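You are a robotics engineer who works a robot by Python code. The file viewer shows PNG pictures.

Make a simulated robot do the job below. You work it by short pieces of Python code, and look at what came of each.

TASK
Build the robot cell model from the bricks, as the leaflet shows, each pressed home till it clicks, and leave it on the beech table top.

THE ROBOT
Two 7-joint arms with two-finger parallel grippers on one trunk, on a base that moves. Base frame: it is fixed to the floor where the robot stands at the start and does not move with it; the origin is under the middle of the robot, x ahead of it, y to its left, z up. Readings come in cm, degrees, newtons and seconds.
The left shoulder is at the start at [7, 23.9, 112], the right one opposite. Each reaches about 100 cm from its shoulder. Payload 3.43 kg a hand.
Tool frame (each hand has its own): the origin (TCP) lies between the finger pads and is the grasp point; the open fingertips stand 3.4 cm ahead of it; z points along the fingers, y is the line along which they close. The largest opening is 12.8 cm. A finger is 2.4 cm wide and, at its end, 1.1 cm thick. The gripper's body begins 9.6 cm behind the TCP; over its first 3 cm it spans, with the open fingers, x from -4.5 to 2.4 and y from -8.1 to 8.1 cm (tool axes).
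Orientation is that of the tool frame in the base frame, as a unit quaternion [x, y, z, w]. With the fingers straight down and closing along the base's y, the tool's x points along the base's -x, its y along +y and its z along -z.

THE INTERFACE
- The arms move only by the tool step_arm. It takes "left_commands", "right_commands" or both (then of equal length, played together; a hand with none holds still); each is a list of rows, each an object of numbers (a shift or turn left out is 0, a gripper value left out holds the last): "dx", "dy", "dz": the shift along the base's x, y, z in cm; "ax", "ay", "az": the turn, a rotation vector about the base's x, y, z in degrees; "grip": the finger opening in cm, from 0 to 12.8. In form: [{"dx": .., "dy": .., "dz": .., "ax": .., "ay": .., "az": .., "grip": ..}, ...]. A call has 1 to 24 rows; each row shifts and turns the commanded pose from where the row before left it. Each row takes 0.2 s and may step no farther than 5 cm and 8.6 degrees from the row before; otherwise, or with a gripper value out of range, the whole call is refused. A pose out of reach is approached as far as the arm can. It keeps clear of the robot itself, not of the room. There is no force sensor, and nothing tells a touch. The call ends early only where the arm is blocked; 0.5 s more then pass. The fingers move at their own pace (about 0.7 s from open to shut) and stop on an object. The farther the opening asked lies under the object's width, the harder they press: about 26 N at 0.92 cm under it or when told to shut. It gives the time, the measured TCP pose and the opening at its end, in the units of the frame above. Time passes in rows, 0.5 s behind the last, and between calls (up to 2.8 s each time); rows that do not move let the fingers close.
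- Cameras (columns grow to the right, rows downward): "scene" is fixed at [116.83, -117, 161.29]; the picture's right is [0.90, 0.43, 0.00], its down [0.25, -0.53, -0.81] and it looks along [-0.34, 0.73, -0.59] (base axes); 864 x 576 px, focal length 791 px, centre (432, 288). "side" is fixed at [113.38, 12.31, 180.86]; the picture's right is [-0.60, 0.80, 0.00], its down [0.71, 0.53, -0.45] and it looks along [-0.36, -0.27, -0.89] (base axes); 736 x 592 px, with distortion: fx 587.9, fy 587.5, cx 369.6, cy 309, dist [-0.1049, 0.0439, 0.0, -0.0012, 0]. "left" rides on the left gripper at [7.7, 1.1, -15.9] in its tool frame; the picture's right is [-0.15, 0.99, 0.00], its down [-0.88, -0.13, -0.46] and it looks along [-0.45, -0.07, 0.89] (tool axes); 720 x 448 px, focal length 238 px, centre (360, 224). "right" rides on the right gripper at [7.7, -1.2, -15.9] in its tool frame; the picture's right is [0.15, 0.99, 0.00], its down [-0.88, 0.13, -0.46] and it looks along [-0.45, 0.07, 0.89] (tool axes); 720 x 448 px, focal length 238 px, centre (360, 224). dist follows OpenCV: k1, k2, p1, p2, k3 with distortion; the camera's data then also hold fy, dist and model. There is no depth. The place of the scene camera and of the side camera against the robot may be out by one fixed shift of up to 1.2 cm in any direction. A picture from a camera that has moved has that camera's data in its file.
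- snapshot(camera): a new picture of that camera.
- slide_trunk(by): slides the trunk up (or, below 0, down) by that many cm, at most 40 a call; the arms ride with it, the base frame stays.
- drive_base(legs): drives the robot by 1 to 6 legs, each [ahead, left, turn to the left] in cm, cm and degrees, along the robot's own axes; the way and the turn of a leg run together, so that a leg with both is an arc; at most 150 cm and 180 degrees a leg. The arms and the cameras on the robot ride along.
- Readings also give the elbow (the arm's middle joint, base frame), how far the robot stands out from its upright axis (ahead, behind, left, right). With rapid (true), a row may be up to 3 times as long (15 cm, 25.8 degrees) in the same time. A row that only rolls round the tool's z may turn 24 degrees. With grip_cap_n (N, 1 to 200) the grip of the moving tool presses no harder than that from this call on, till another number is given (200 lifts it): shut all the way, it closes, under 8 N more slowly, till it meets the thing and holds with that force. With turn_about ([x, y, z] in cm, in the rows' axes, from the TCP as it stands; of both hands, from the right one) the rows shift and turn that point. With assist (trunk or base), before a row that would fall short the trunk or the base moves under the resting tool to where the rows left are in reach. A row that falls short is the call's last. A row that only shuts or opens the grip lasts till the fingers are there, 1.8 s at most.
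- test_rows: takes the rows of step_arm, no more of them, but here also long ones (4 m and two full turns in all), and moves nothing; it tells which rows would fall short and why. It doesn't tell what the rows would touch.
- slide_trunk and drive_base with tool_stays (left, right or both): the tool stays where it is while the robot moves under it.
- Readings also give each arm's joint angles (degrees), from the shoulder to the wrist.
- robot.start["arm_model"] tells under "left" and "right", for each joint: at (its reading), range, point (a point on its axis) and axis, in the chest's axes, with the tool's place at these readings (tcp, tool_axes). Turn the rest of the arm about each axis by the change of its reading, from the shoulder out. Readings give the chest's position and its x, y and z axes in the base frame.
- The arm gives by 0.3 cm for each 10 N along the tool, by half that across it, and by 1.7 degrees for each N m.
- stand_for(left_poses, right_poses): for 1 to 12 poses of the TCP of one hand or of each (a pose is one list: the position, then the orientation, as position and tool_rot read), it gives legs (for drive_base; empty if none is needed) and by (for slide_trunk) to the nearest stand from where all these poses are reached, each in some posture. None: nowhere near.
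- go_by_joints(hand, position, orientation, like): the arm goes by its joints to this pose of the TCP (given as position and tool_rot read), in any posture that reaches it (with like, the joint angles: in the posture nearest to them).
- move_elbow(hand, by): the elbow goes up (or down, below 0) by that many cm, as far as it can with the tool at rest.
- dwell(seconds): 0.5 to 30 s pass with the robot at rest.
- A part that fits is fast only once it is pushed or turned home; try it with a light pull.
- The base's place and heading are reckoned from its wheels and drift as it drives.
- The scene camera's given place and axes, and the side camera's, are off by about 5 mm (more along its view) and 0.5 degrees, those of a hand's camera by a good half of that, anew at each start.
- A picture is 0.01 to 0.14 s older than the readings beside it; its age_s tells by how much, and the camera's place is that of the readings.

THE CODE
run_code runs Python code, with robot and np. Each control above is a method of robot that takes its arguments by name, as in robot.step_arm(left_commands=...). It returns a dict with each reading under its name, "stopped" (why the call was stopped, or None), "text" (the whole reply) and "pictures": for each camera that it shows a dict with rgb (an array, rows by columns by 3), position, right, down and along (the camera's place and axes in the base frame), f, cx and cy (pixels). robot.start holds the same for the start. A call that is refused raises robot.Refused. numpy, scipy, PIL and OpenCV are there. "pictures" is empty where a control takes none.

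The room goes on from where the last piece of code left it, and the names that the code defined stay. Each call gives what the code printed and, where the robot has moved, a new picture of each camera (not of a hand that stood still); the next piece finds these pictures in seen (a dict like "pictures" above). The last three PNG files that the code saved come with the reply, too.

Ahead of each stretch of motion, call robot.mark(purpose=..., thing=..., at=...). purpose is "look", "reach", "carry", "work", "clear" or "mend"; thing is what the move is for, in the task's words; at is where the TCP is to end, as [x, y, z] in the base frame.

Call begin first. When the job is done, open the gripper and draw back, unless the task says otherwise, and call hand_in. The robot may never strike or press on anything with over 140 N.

Request:
begin()

```text
The code runs in /workdir/runs/start0.
clock: 0.0
left_position: [68.74, 6.9, 103.91]
left_tool_rot: [0.0, 1.0, 0.0, -0.001]
left_width: 12.79
left_joint angles: [99.4, 16.7, -80.6, 73.6, -84.8, 104.0, -121.7]
left_elbow: [48.43, 33.42, 119.15]
right_position: [49.5, -49.88, 100.05]
right_tool_rot: [-0.001, 1.0, -0.001, -0.001]
right_width: 12.79
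right_joint angles: [72.4, 72.5, -48.3, 107.9, -87.4, 115.2, -145.9]
right_elbow: [22.03, -63.95, 109.33]
trunk travel left (down, up): [-60.0, 34.0]
robot x, y, heading: [-0.1, -0.43, 0.1]
stands out: [74.1, 29.9, 40.9, 72.3]
chest position: [0.42, -0.18, 111.93]
chest axes: [[1.0, 0.0, -0.0041], [0.0, 1.0, 0.0016], [0.0041, -0.0016, 1.0]]
at 0 s; pictures: scene, right, left, side
```

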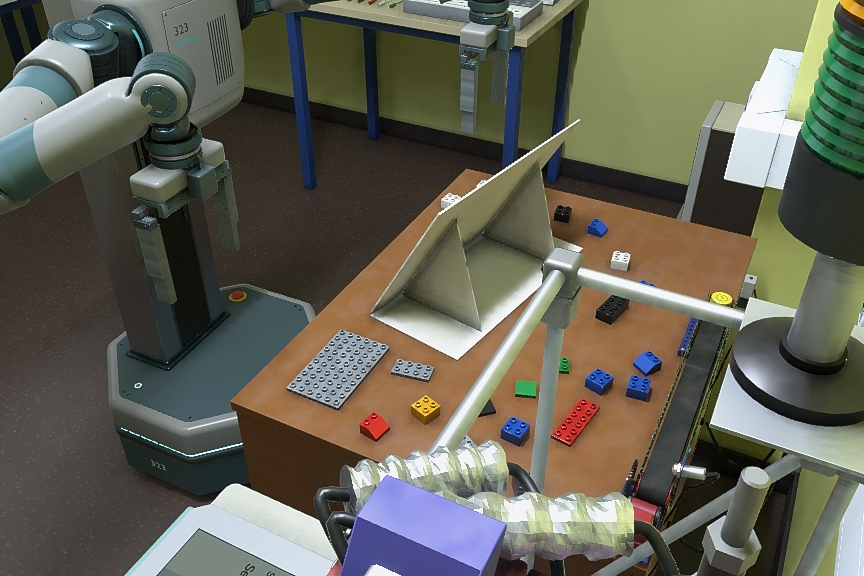

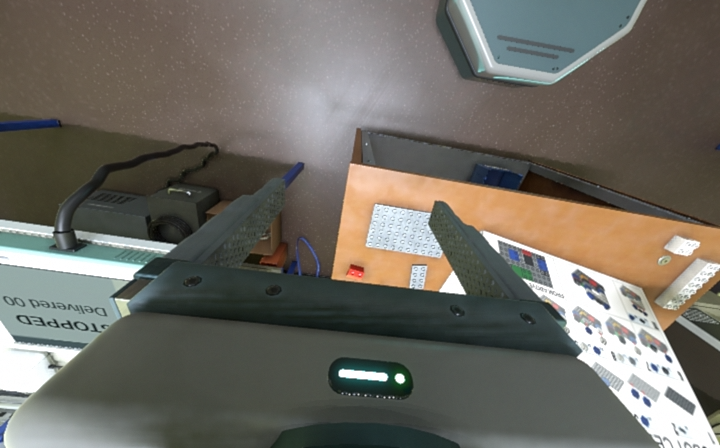

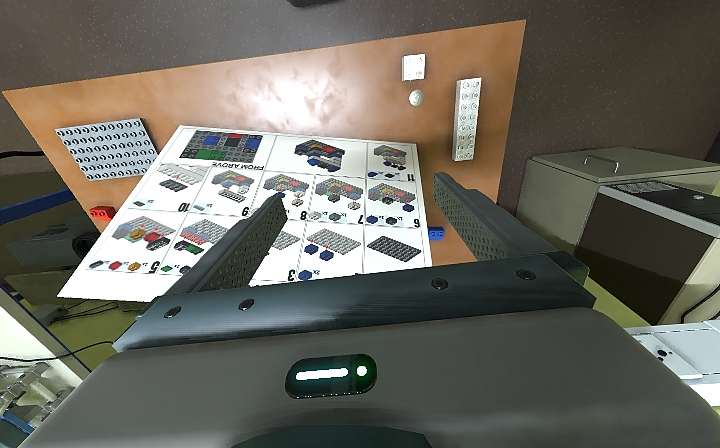

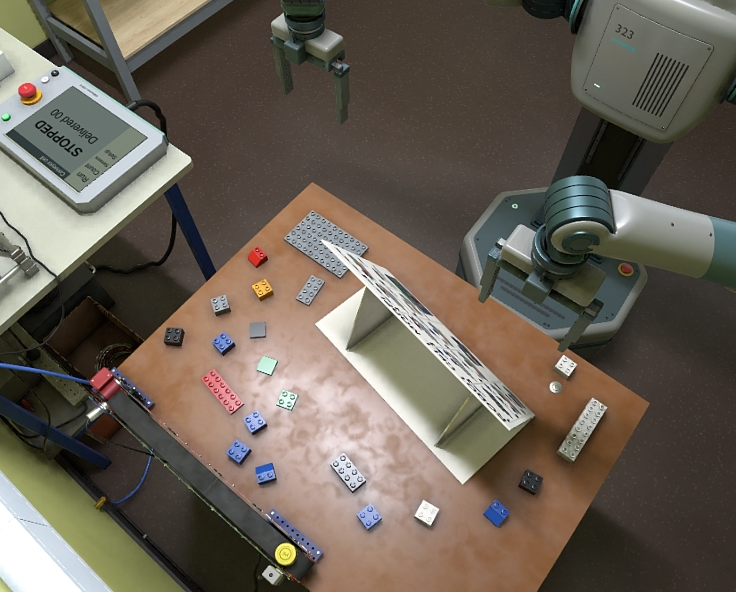

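```python
import numpy as np, cv2, os
from PIL import Image
print(os.getcwd())
S=robot.start
print(S.keys())
for k,v in S.items():
    if k not in('pictures','text'): print(k,v)
for c,p in S['pictures'].items():
    print(c,{k:(v if k!='rgb' else v.shape) for k,v in p.items()})
    Image.fromarray(p['rgb']).save(f'start_{c}.png')
def crop(p,x0,y0,x1,y1,s,name,rot=0):
    im=Image.fromarray(p['rgb'] if isinstance(p,dict) else p).crop((x0,y0,x1,y1)).resize((int((x1-x0)*s),int((y1-y0)*s)),Image.LANCZOS)
    if rot: im=im.rotate(rot,expand=True)
    im.save(name)
crop(S['pictures']['left'],40,100,460,310,3.5,'a.png',180)
crop(S['pictures']['side'],100,180,660,592,2.5,'b.png')
crop(S['pictures']['scene'],230,150,760,500,2.7,'c.png')
```

```text
/workdir/runs/start0
dict_keys(['stopped', 'text', 'clock', 'left_position', 'left_tool_rot', 'left_width', 'left_joint angles', 'left_elbow', 'right_position', 'right_tool_rot', 'right_width', 'right_joint angles', 'right_elbow', 'trunk travel left (down, up)', 'robot x, y, heading', 'stands out', 'chest position', 'chest axes', 'pictures', 'arm_model'])
stopped None
clock 0.0
left_position [68.74, 6.9, 103.91]
left_tool_rot [0.0, 1.0, 0.0, -0.001]
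left_width 12.79
left_joint angles [99.4, 16.7, -80.6, 73.6, -84.8, 104.0, -121.7]
left_elbow [48.43, 33.42, 119.15]
right_position [49.5, -49.88, 100.05]
right_tool_rot [-0.001, 1.0, -0.001, -0.001]
right_width 12.79
right_joint angles [72.4, 72.5, -48.3, 107.9, -87.4, 115.2, -145.9]
right_elbow [22.03, -63.95, 109.33]
trunk travel left (down, up) [-60.0, 34.0]
robot x, y, heading [-0.1, -0.43, 0.1]
stands out [74.1, 29.9, 40.9, 72.3]
chest position [0.42, -0.18, 111.93]
chest axes [[1.0, 0.0, -0.0041], [0.0, 1.0, 0.0016], [0.0041, -0.0016, 1.0]]
arm_model {'left': {'at': [99.37, 16.71, -80.56, 73.62, -84.76, 103.97, -121.71], 'range': [[-66.0, 170.0], [-23.0, 147.0], [-147.0, 147.0], [2.0, 144.0], [-164.0, 164.0], [-115.0, 115.0], [-172.0, 172.0]], 'point': [[6.54, 16.51, 0.04], [6.54, 24.13, 0.02], [18.68, 27.83, 2.07], [47.82, 33.38, 7.53], [56.02, 26.26, 10.5], [67.66, 7.38, 16.15], [67.7, 7.37, 10.65]], 'axis': [[0.0, -1.0, 0.0016], [-0.1668, 0.0016, 0.986], [-0.9443, -0.2878, -0.1593], [0.211, -0.1587, -0.9645], [-0.5085, 0.8249, -0.2469], [0.8506, 0.5258, 0.0049], [-0.0072, 0.0022, 1.0]], 'slides': [False, False, False, False, False, False, False], 'tcp': [67.83, 7.33, -7.45], 'tool_axes': [[-1.0, -0.0001, -0.0072], [-0.0001, 1.0, -0.0022], [0.0072, -0.0022, -1.0]]}, 'right': {'at': [72.45, 72.48, -48.31, 107.92, -87.44, 115.16, -145.94], 'range': [[-66.0, 170.0], [-23.0, 147.0], [-147.0, 147.0], [2.0, 144.0], [-164.0, 164.0], [-115.0, 115.0], [-172.0, 172.0]], 'point': [[6.54, -16.15, 0.09], [6.54, -23.76, 0.1], [10.24, -36.02, -1.03], [21.72, -63.88, -2.29], [31.54, -61.15, 2.48], [48.63, -49.52, 12.31], [48.67, -49.53, 6.81]], 'axis': [[0.0, -1.0, 0.0016], [-0.2977, -0.0016, -0.9547], [0.2874, -0.9538, -0.0881], [-0.3833, -0.1988, 0.902], [0.7468, 0.508, 0.4292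], [-0.5601, 0.8284, -0.006], [0.0072, -0.0024, -1.0]], 'slides': [False, False, False, False, False, False, False], 'tcp': [48.8, -49.58, -11.29], 'tool_axes': [[-1.0, -0.0001, -0.0072], [-0.0001, 1.0, -0.0024], [0.0072, -0.0024, -1.0]]}}
scene {'position': array([ 116.83, -117.  ,  161.29]), 'right': array([0.9046, 0.4263, 0.    ]), 'down': array([ 0.2521, -0.5349, -0.8064]), 'along': array([-0.3438,  0.7295, -0.5913]), 'f': 791.3, 'cx': 432.0, 'cy': 288.0, 'age_s': 0.079, 'rgb': (576, 864, 3)}
right {'position': array([ 42.01, -51.13, 116.08]), 'right': array([-0.1483,  0.9889,  0.002 ]), 'down': array([0.8809, 0.1312, 0.4547]), 'along': array([ 0.4495,  0.0691, -0.8906]), 'f': 238.4, 'cx': 360.0, 'cy': 224.0, 'age_s': 0.02, 'rgb': (448, 720, 3)}
left {'position': array([ 60.99,   8.03, 119.81]), 'right': array([0.1452, 0.9894, 0.0011]), 'down': array([ 0.8812, -0.1298,  0.4545]), 'along': array([ 0.4498, -0.065 , -0.8907]), 'f': 238.4, 'cx': 360.0, 'cy': 224.0, 'age_s': 0.029, 'rgb': (448, 720, 3)}
side {'position': array([113.38,  12.31, 180.86]), 'right': array([-0.5984,  0.8012,  0.    ]), 'down': array([ 0.7136,  0.5329, -0.4547]), 'along': array([-0.3644, -0.2721, -0.8906]), 'f': 587.9, 'cx': 369.6, 'cy': 309.0, 'fy': 587.5, 'dist': array([-0.1049,  0.0439,  0.    , -0.0012,  0.    ]), 'model': 'radial', 'age_s': 0.062, 'rgb': (592, 736, 3)}
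at 0 s; pictures: a.png, b.png, c.png
```

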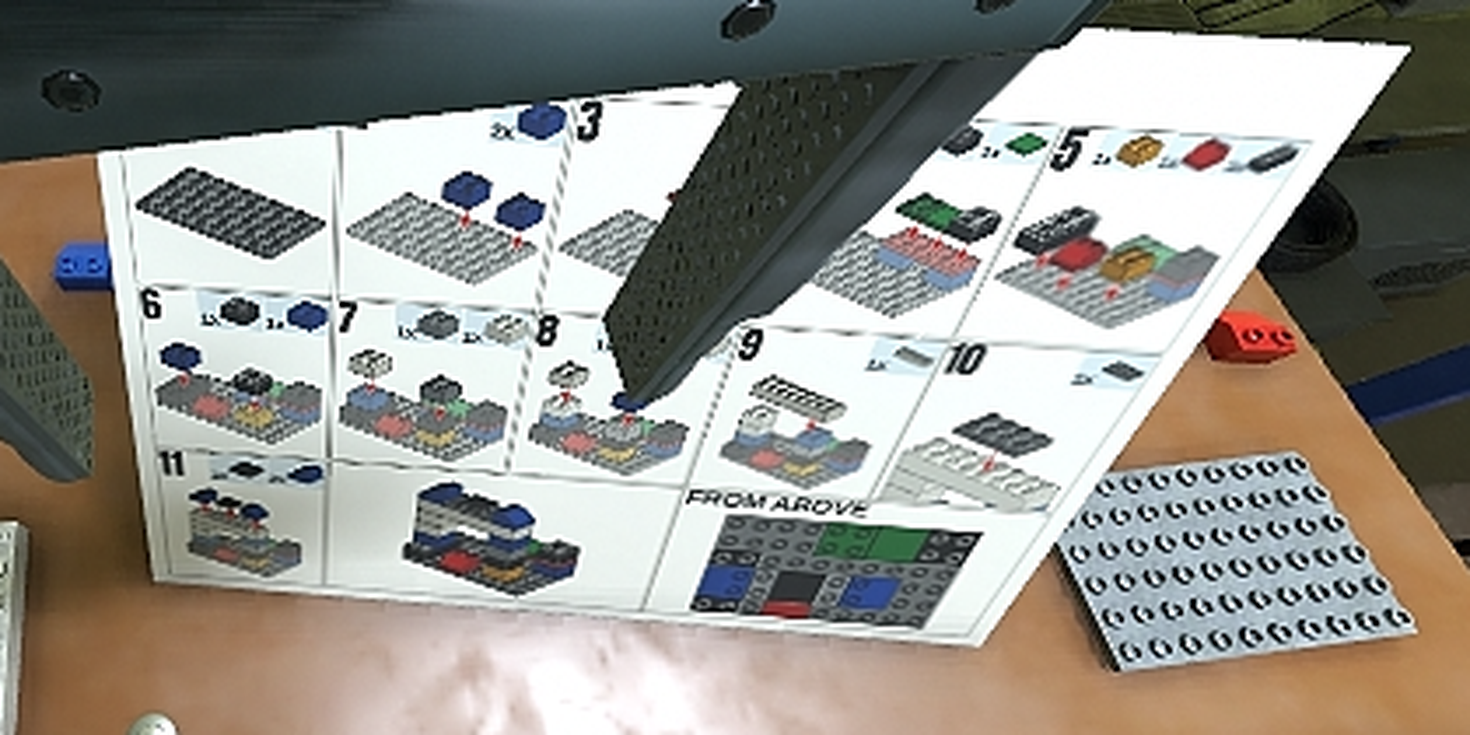

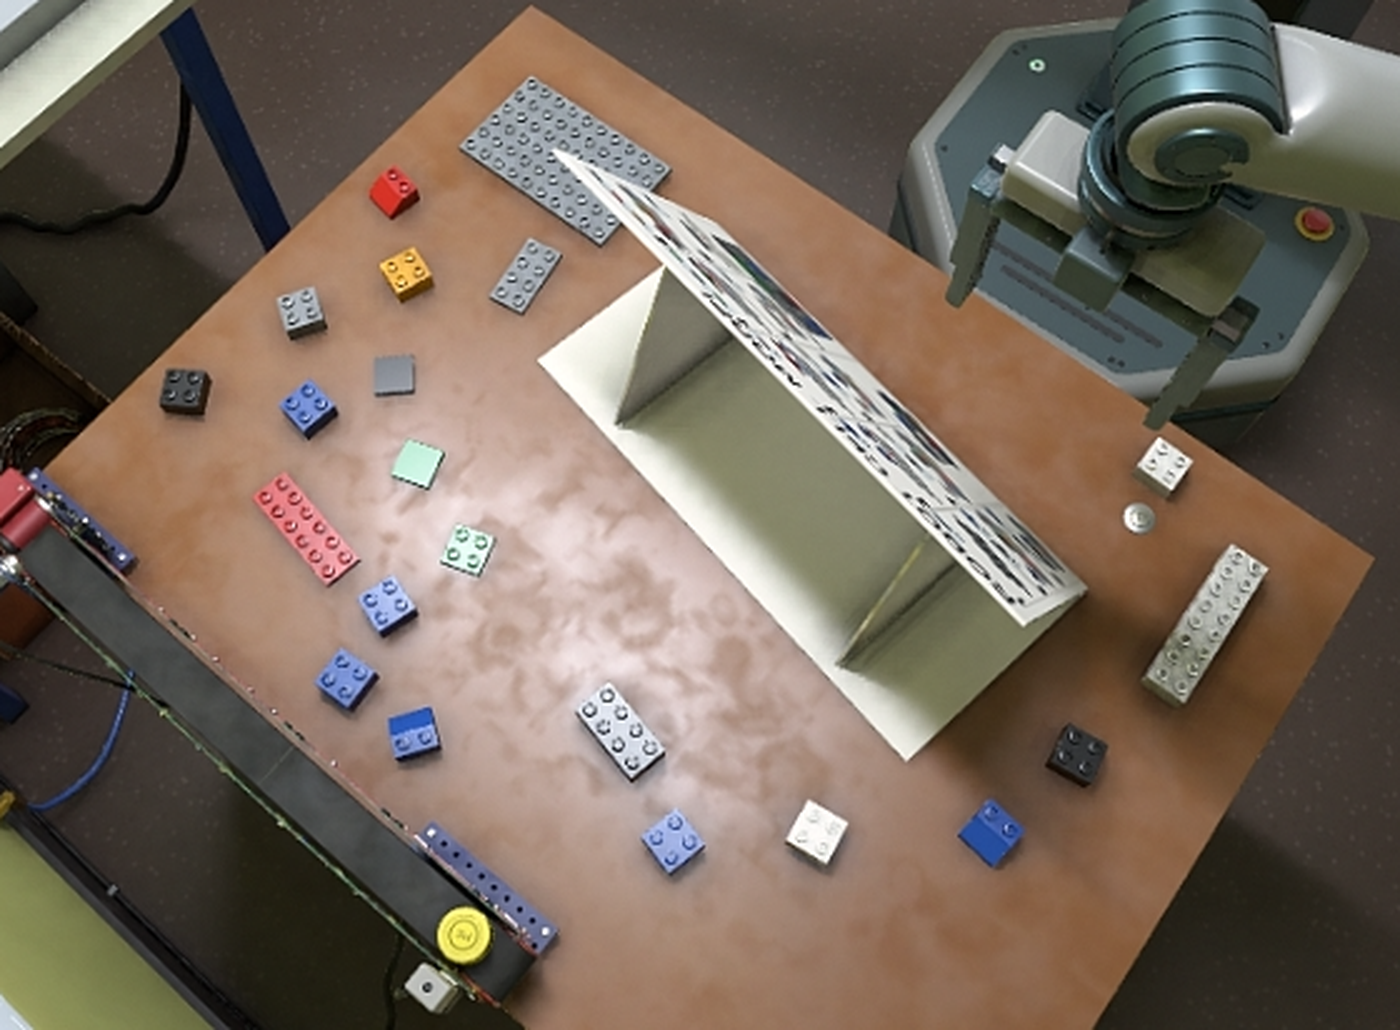

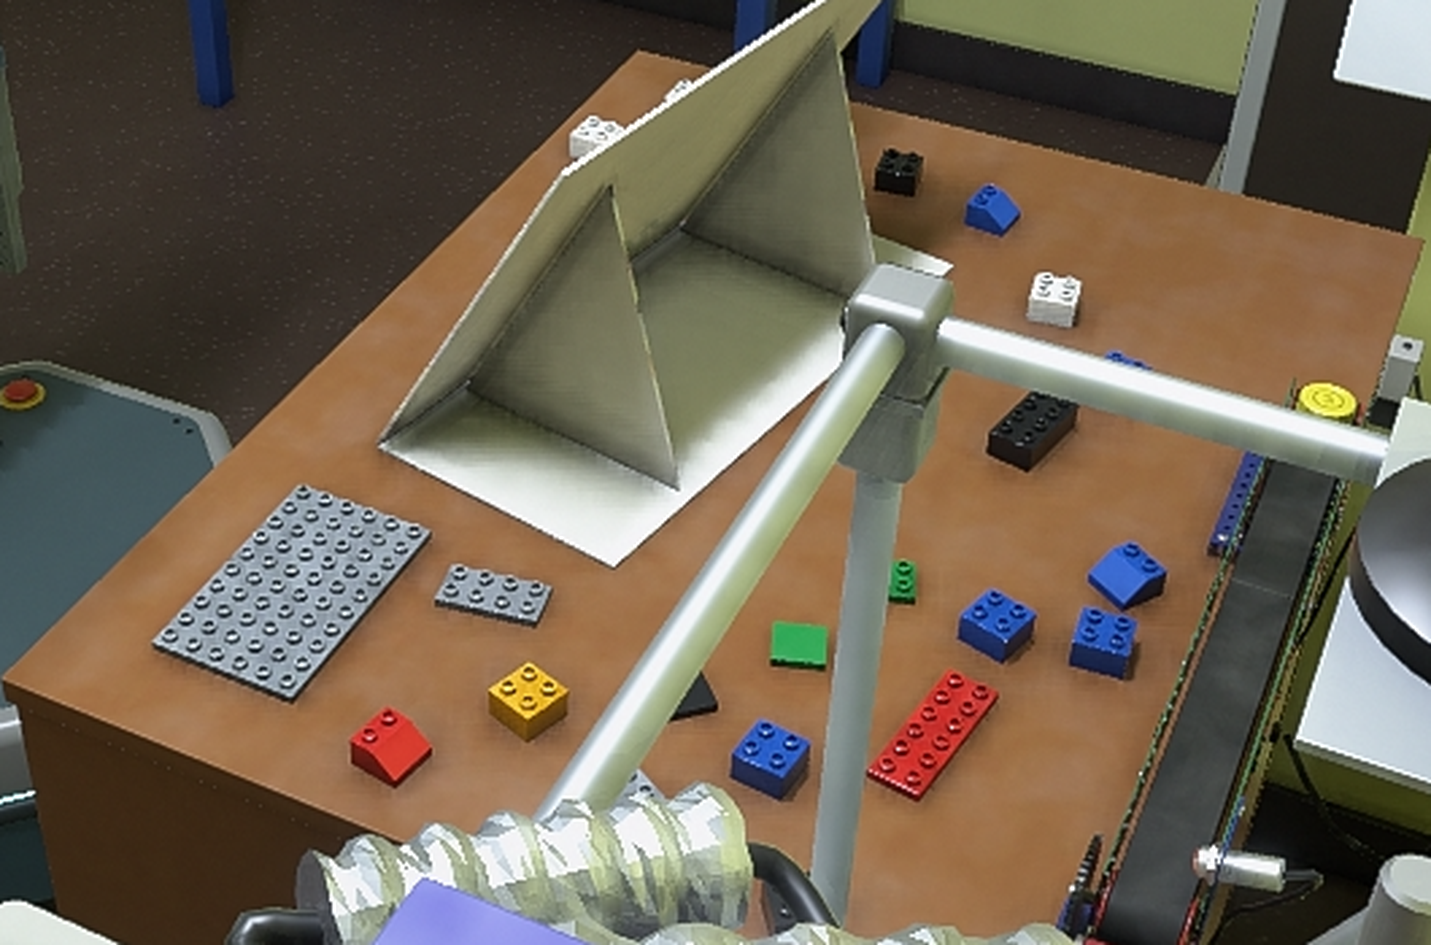

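```python
from scipy.spatial.transform import Rotation as Rot
def ray(p,u,v):
    if 'dist' in p and p.get('dist') is not None:
        K=np.array([[p['f'],0,p['cx']],[0,p['fy'],p['cy']],[0,0,1.]])
        x,y=cv2.undistortPoints(np.array([[[u,v]]],float),K,np.array(p['dist'],float))[0,0]
    else:
        x=(u-p['cx'])/p['f']; y=(v-p['cy'])/p['f']
    d=np.array(p['along'])+x*np.array(p['right'])+y*np.array(p['down'])
    return np.array(p['position'],float),d/np.linalg.norm(d)
def proj(p,P):
    P=np.atleast_2d(np.array(P,float))-p['position']
    z=P@p['along']; x=P@p['right']/z; y=P@p['down']/z
    if 'dist' in p and p.get('dist') is not None:
        k1,k2,p1,p2,k3=p['dist']; r2=x*x+y*y; f=1+k1*r2+k2*r2*r2+k3*r2**3
        x,y=x*f+2*p1*x*y+p2*(r2+2*x*x), y*f+p1*(r2+2*y*y)+2*p2*x*y
        return np.stack([x*p['f']+p['cx'],y*p['fy']+p['cy']],1)
    return np.stack([x*p['f']+p['cx'],y*p['f']+p['cy']],1)
def onz(p,u,v,z):
    o,d=ray(p,u,v); return o+d*(z-o[2])/d[2]
def tri(*obs):
    A=np.zeros((3,3));b=np.zeros(3);R=[]
    for p,u,v in obs:
        o,d=ray(p,u,v);M=np.eye(3)-np.outer(d,d);A+=M;b+=M@o;R.append((o,M))
    X=np.linalg.solve(A,b)
    return X,[round(float(np.linalg.norm(M@(X-o))),2) for o,M in R]
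np.set_printoptions(precision=2,suppress=True,linewidth=160)
P0=S['pictures']; sc,sd,lf,rt=P0['scene'],P0['side'],P0['left'],P0['right']
def B(u,v): return (sd,100+u/2.5-.3,180+v/2.5-.3)
def C(u,v): return (sc,230+u/2.7-.3,150+v/2.7-.3)
def A_(u,v): return (lf,460-u/3.5-.5,310-v/3.5-.5)
print('table corner near right',tri(B(532,5),C(5,680),(lf,2,91),(rt,350,163)))
print('table corner near left',tri(B(1372,556),C(638,50),(lf,526,19)))
print('leaf top right',tri(B(552,150),C(563,175),A_(1411,46)))
print('leaf top left',tri(B(1027,625),(sc,579.5,120)))
print('leaf bot right',tri(C(379,445),A_(985,647)))
print('leaf bot left',tri(B(1087,592),A_(155,580)))
print('leaf foot right',tri(B(538,359),C(613,567)))
print('leaf foot left',tri(B(906,760),C(952,265)))
print('plate c1',tri(B(531,76),C(153,642)))
print('plate c2',tri(B(460,147),C(292,694)))
print('plate c3',tri(B(601,243),C(431,533)))
print('plate c4',tri(B(671,170),C(302,485)))
```

```text
table corner near right (array([ 51.16, -50.67,  74.56]), [0.32, 0.39, 0.5, 0.78])
table corner near left (array([53.99, 34.43, 75.13]), [0.41, 0.38, 0.69])
leaf top right (array([ 74.84, -26.11, 100.94]), [0.43, 0.32, 0.5])
leaf top left (array([ 84.14,  14.96, 101.19]), [0.02, 0.02])
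leaf bot right (array([ 60.18, -23.08,  75.65]), [0.37, 0.37])
leaf bot left (array([69.2 , 17.79, 73.41]), [0.52, 0.52])
leaf foot right (array([ 79.01, -26.89,  75.03]), [0.17, 0.17])
leaf foot left (array([88.06, 13.95, 75.22]), [0.12, 0.12])
plate c1 (array([ 57.92, -44.83,  75.55]), [0.27, 0.27])
plate c2 (array([ 67.35, -44.98,  75.49]), [0.29, 0.29])
plate c3 (array([ 67.78, -29.28,  75.5 ]), [0.15, 0.15])
plate c4 (array([ 58.52, -28.9 ,  75.71]), [0.27, 0.27])
at 0 s; pictures: none, as the robot has not moved
```

```python
LB_l=np.array([69.4,17.9,75.1]);LB_r=np.array([60.2,-23.1,75.1]);LT_l=np.array([84.1,15.0,101.0]);LT_r=np.array([74.9,-26.1,101.0])
def rect_leaf(p,name=None,s=35,u0=0,u1=42,v0=0,v1=30):
    ex=(LT_r-LT_l)/np.linalg.norm(LT_r-LT_l); ey=(LB_l-LT_l); ey-=ex*(ey@ex); ey/=np.linalg.norm(ey)
    U,V=np.meshgrid(np.arange(u0,u1,1/s),np.arange(v0,v1,1/s))
    P=LT_l+U[...,None]*ex+V[...,None]*ey
    uv=proj(p,P.reshape(-1,3)).reshape(U.shape+(2,)).astype(np.float32)
    im=cv2.remap(p['rgb'],uv[...,0],uv[...,1],cv2.INTER_CUBIC)
    if name: Image.fromarray(im).save(name)
    return im
rect_leaf(lf,'a.png');rect_leaf(rt,'b.png')
def ortho(p,x0,x1,y0,y1,z,s,name=None,grid=None):
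    # picture up = +x, left=+y
    Y,X=np.meshgrid(np.arange(y1,y0,-1/s),np.arange(x1,x0,-1/s))
    P=np.stack([X,Y,np.full_like(X,z)],-1)
    uv=proj(p,P.reshape(-1,3)).reshape(X.shape+(2,)).astype(np.float32)
    im=cv2.remap(p['rgb'],uv[...,0],uv[...,1],cv2.INTER_CUBIC)
    if grid:
        for x in np.arange(np.ceil(x0/grid)*grid,x1,grid):
            r=int(round((x1-x)*s)); cv2.line(im,(0,r),(12,r),(255,255,0),1); cv2.putText(im,f'{x:g}',(14,r+4),0,.45,(255,255,0),1)
        for y in np.arange(np.ceil(y0/grid)*grid,y1,grid):
            c=int(round((y1-y)*s)); cv2.line(im,(c,0),(c,12),(255,255,0),1); cv2.putText(im,f'{y:g}',(c-10,26),0,.45,(255,255,0),1)
    if name: Image.fromarray(im).save(name)
    return im
ortho(sd,45,125,-56,40,76.5,14,'c.png',5);
```

```text
at 0 s; pictures: a.png, b.png, c.png
```

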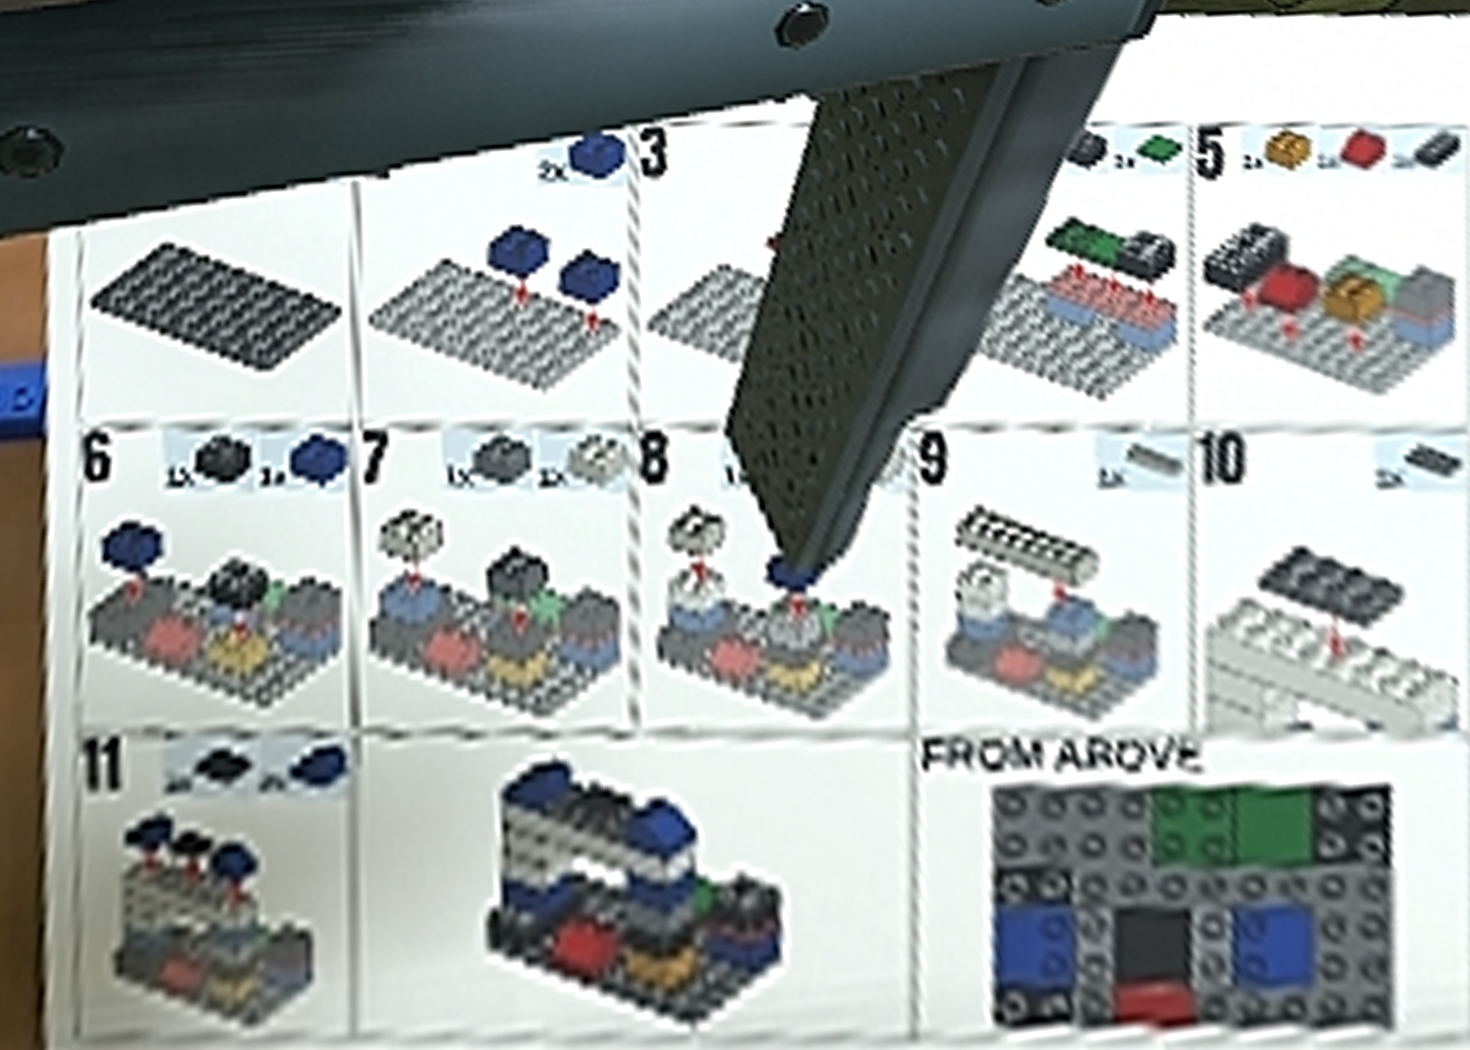

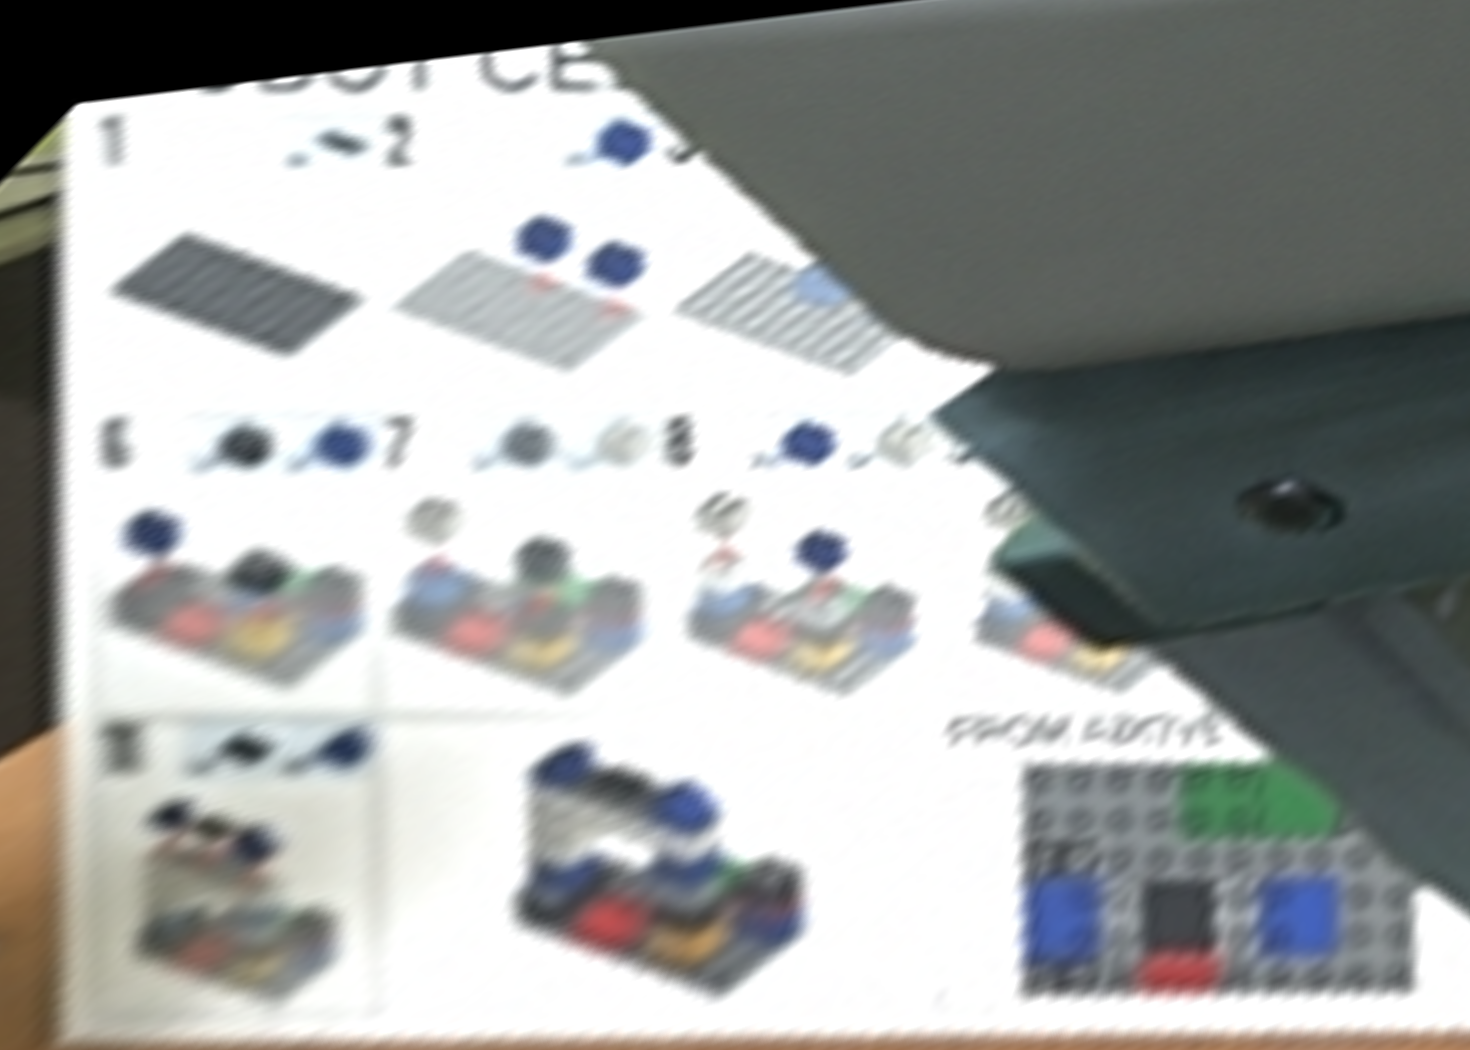

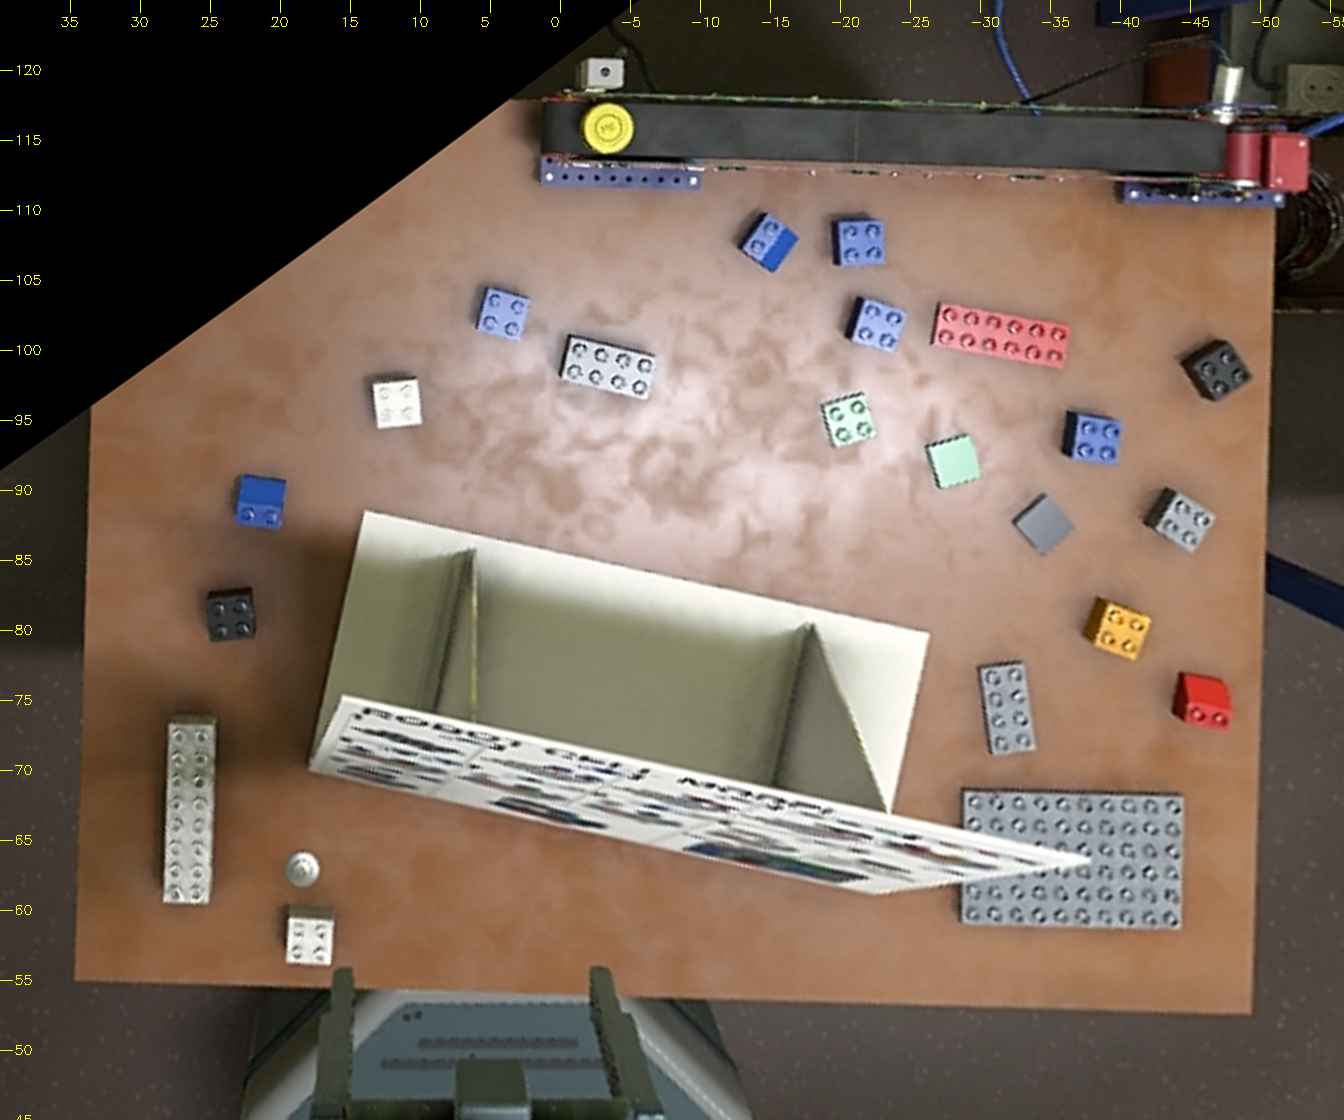

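```python
import time
crop(rt,330,0,720,260,3.6,'a.png')
crop(sc,0,0,420,520,2.2,'b.png')
crop(sd,430,0,736,400,3,'c.png')
import inspect
print([m for m in dir(robot) if not m.startswith('_')])
```

```text
['Refused', 'start']
at 0 s; pictures: a.png, b.png, c.png
```

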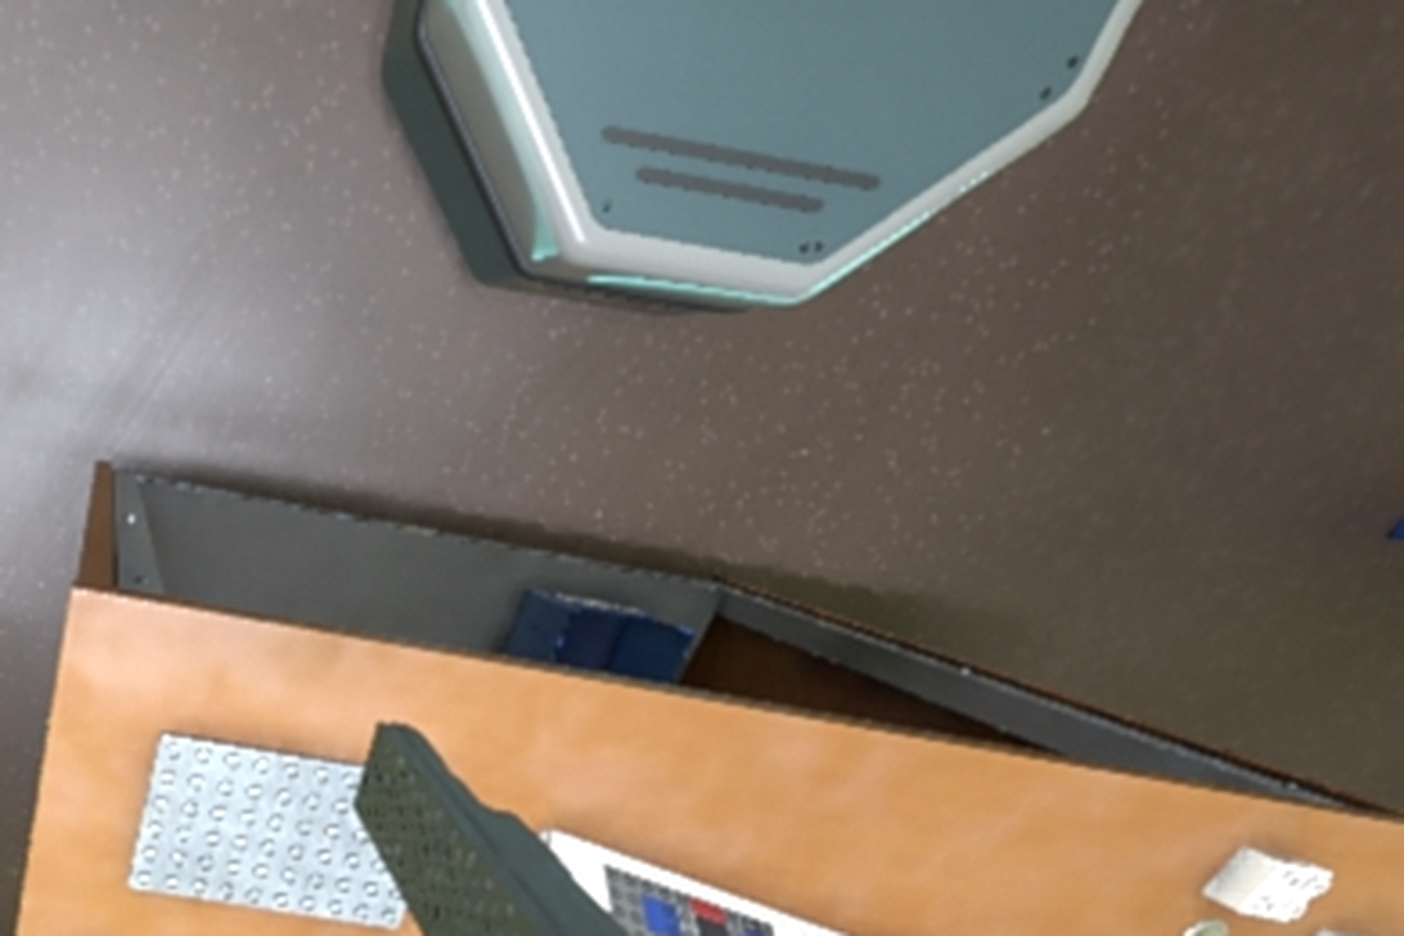

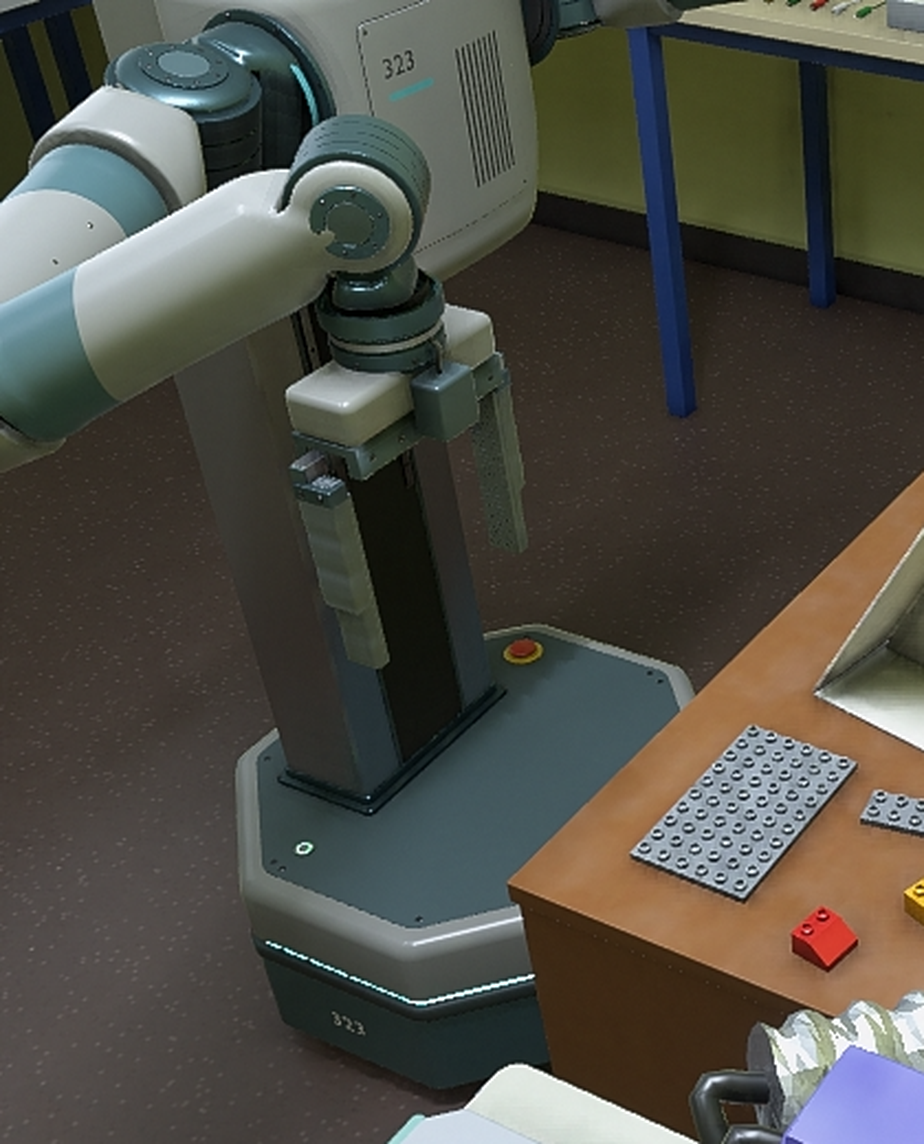

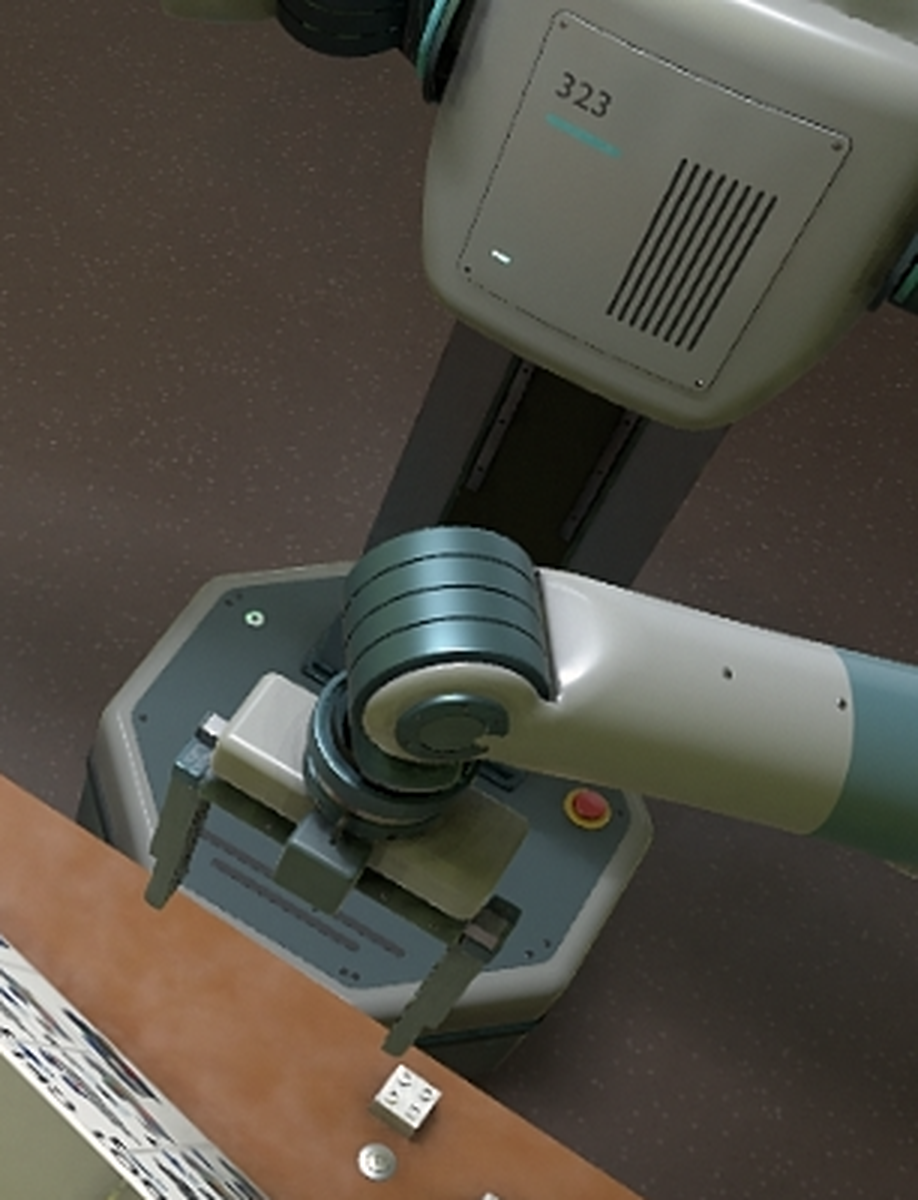

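```python
def Ra(u,v): return (rt,330+u/3.6-.36,v/3.6-.36)
def Sb(u,v): return (sc,u/2.2-.27,v/2.2-.27)
def Sc(u,v): return (sd,430+u/3-.33,v/3-.33)
print('base led corner right front', tri(Sb(420,1005),Sc(82,800)))
print('button',tri(Sb(523,649),Sc(589,804)))
print('led',tri(Sb(304,848),Sc(254,618)))
for z in(20,):
  for q in [(528,272),(800,303),(1085,112),(420,40)]: print(q,onz(*Ra(*q),z))
for q in [(97,462),(718,577)]:
  for z in (0,5,10): print(q,z,onz(*Ra(*q),z))
for q in [(237,765),(250,930),(420,1005),(530,625),(683,668)]: print(q,onz(*Sb(*q),25))
ortho(sd,-20,140,-130,60,75,6,'a.png',10);ortho(sc,-20,160,-130,80,75,6,'b.png',10);ortho(sc,-40,140,-100,160,0,5,'c.png',10);
```

```text
base led corner right front (array([ 12.86, -25.24,  16.2 ]), [2.98, 2.98])
button (array([-8.09, 20.57, 28.48]), [0.23, 0.23])
led (array([ -8.09, -19.44,  27.83]), [0.41, 0.41])
(528, 272) [ 27.87 -12.68  20.  ]
(800, 303) [26.4  14.33 20.  ]
(1085, 112) [ 8.9  31.96 20.  ]
(420, 40) [ 12.95 -28.18  20.  ]
(97, 462) 0 [ 52.47 -50.9    0.  ]
(97, 462) 5 [ 52.02 -50.91   5.  ]
(97, 462) 10 [ 51.57 -50.92  10.  ]
(718, 577) 0 [54.35 33.25  0.  ]
(718, 577) 5 [53.82 29.62  5.  ]
(718, 577) 10 [53.29 25.98 10.  ]
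(237, 765) [-28.65  -9.44  25.  ]
(250, 930) [ -7.65 -29.62  25.  ]
(420, 1005) [ 15.73 -30.28  25.  ]
(530, 625) [-14.09  29.09  25.  ]
(683, 668) [ 9.46 29.74 25.  ]
at 0 s; pictures: a.png, b.png, c.png
```

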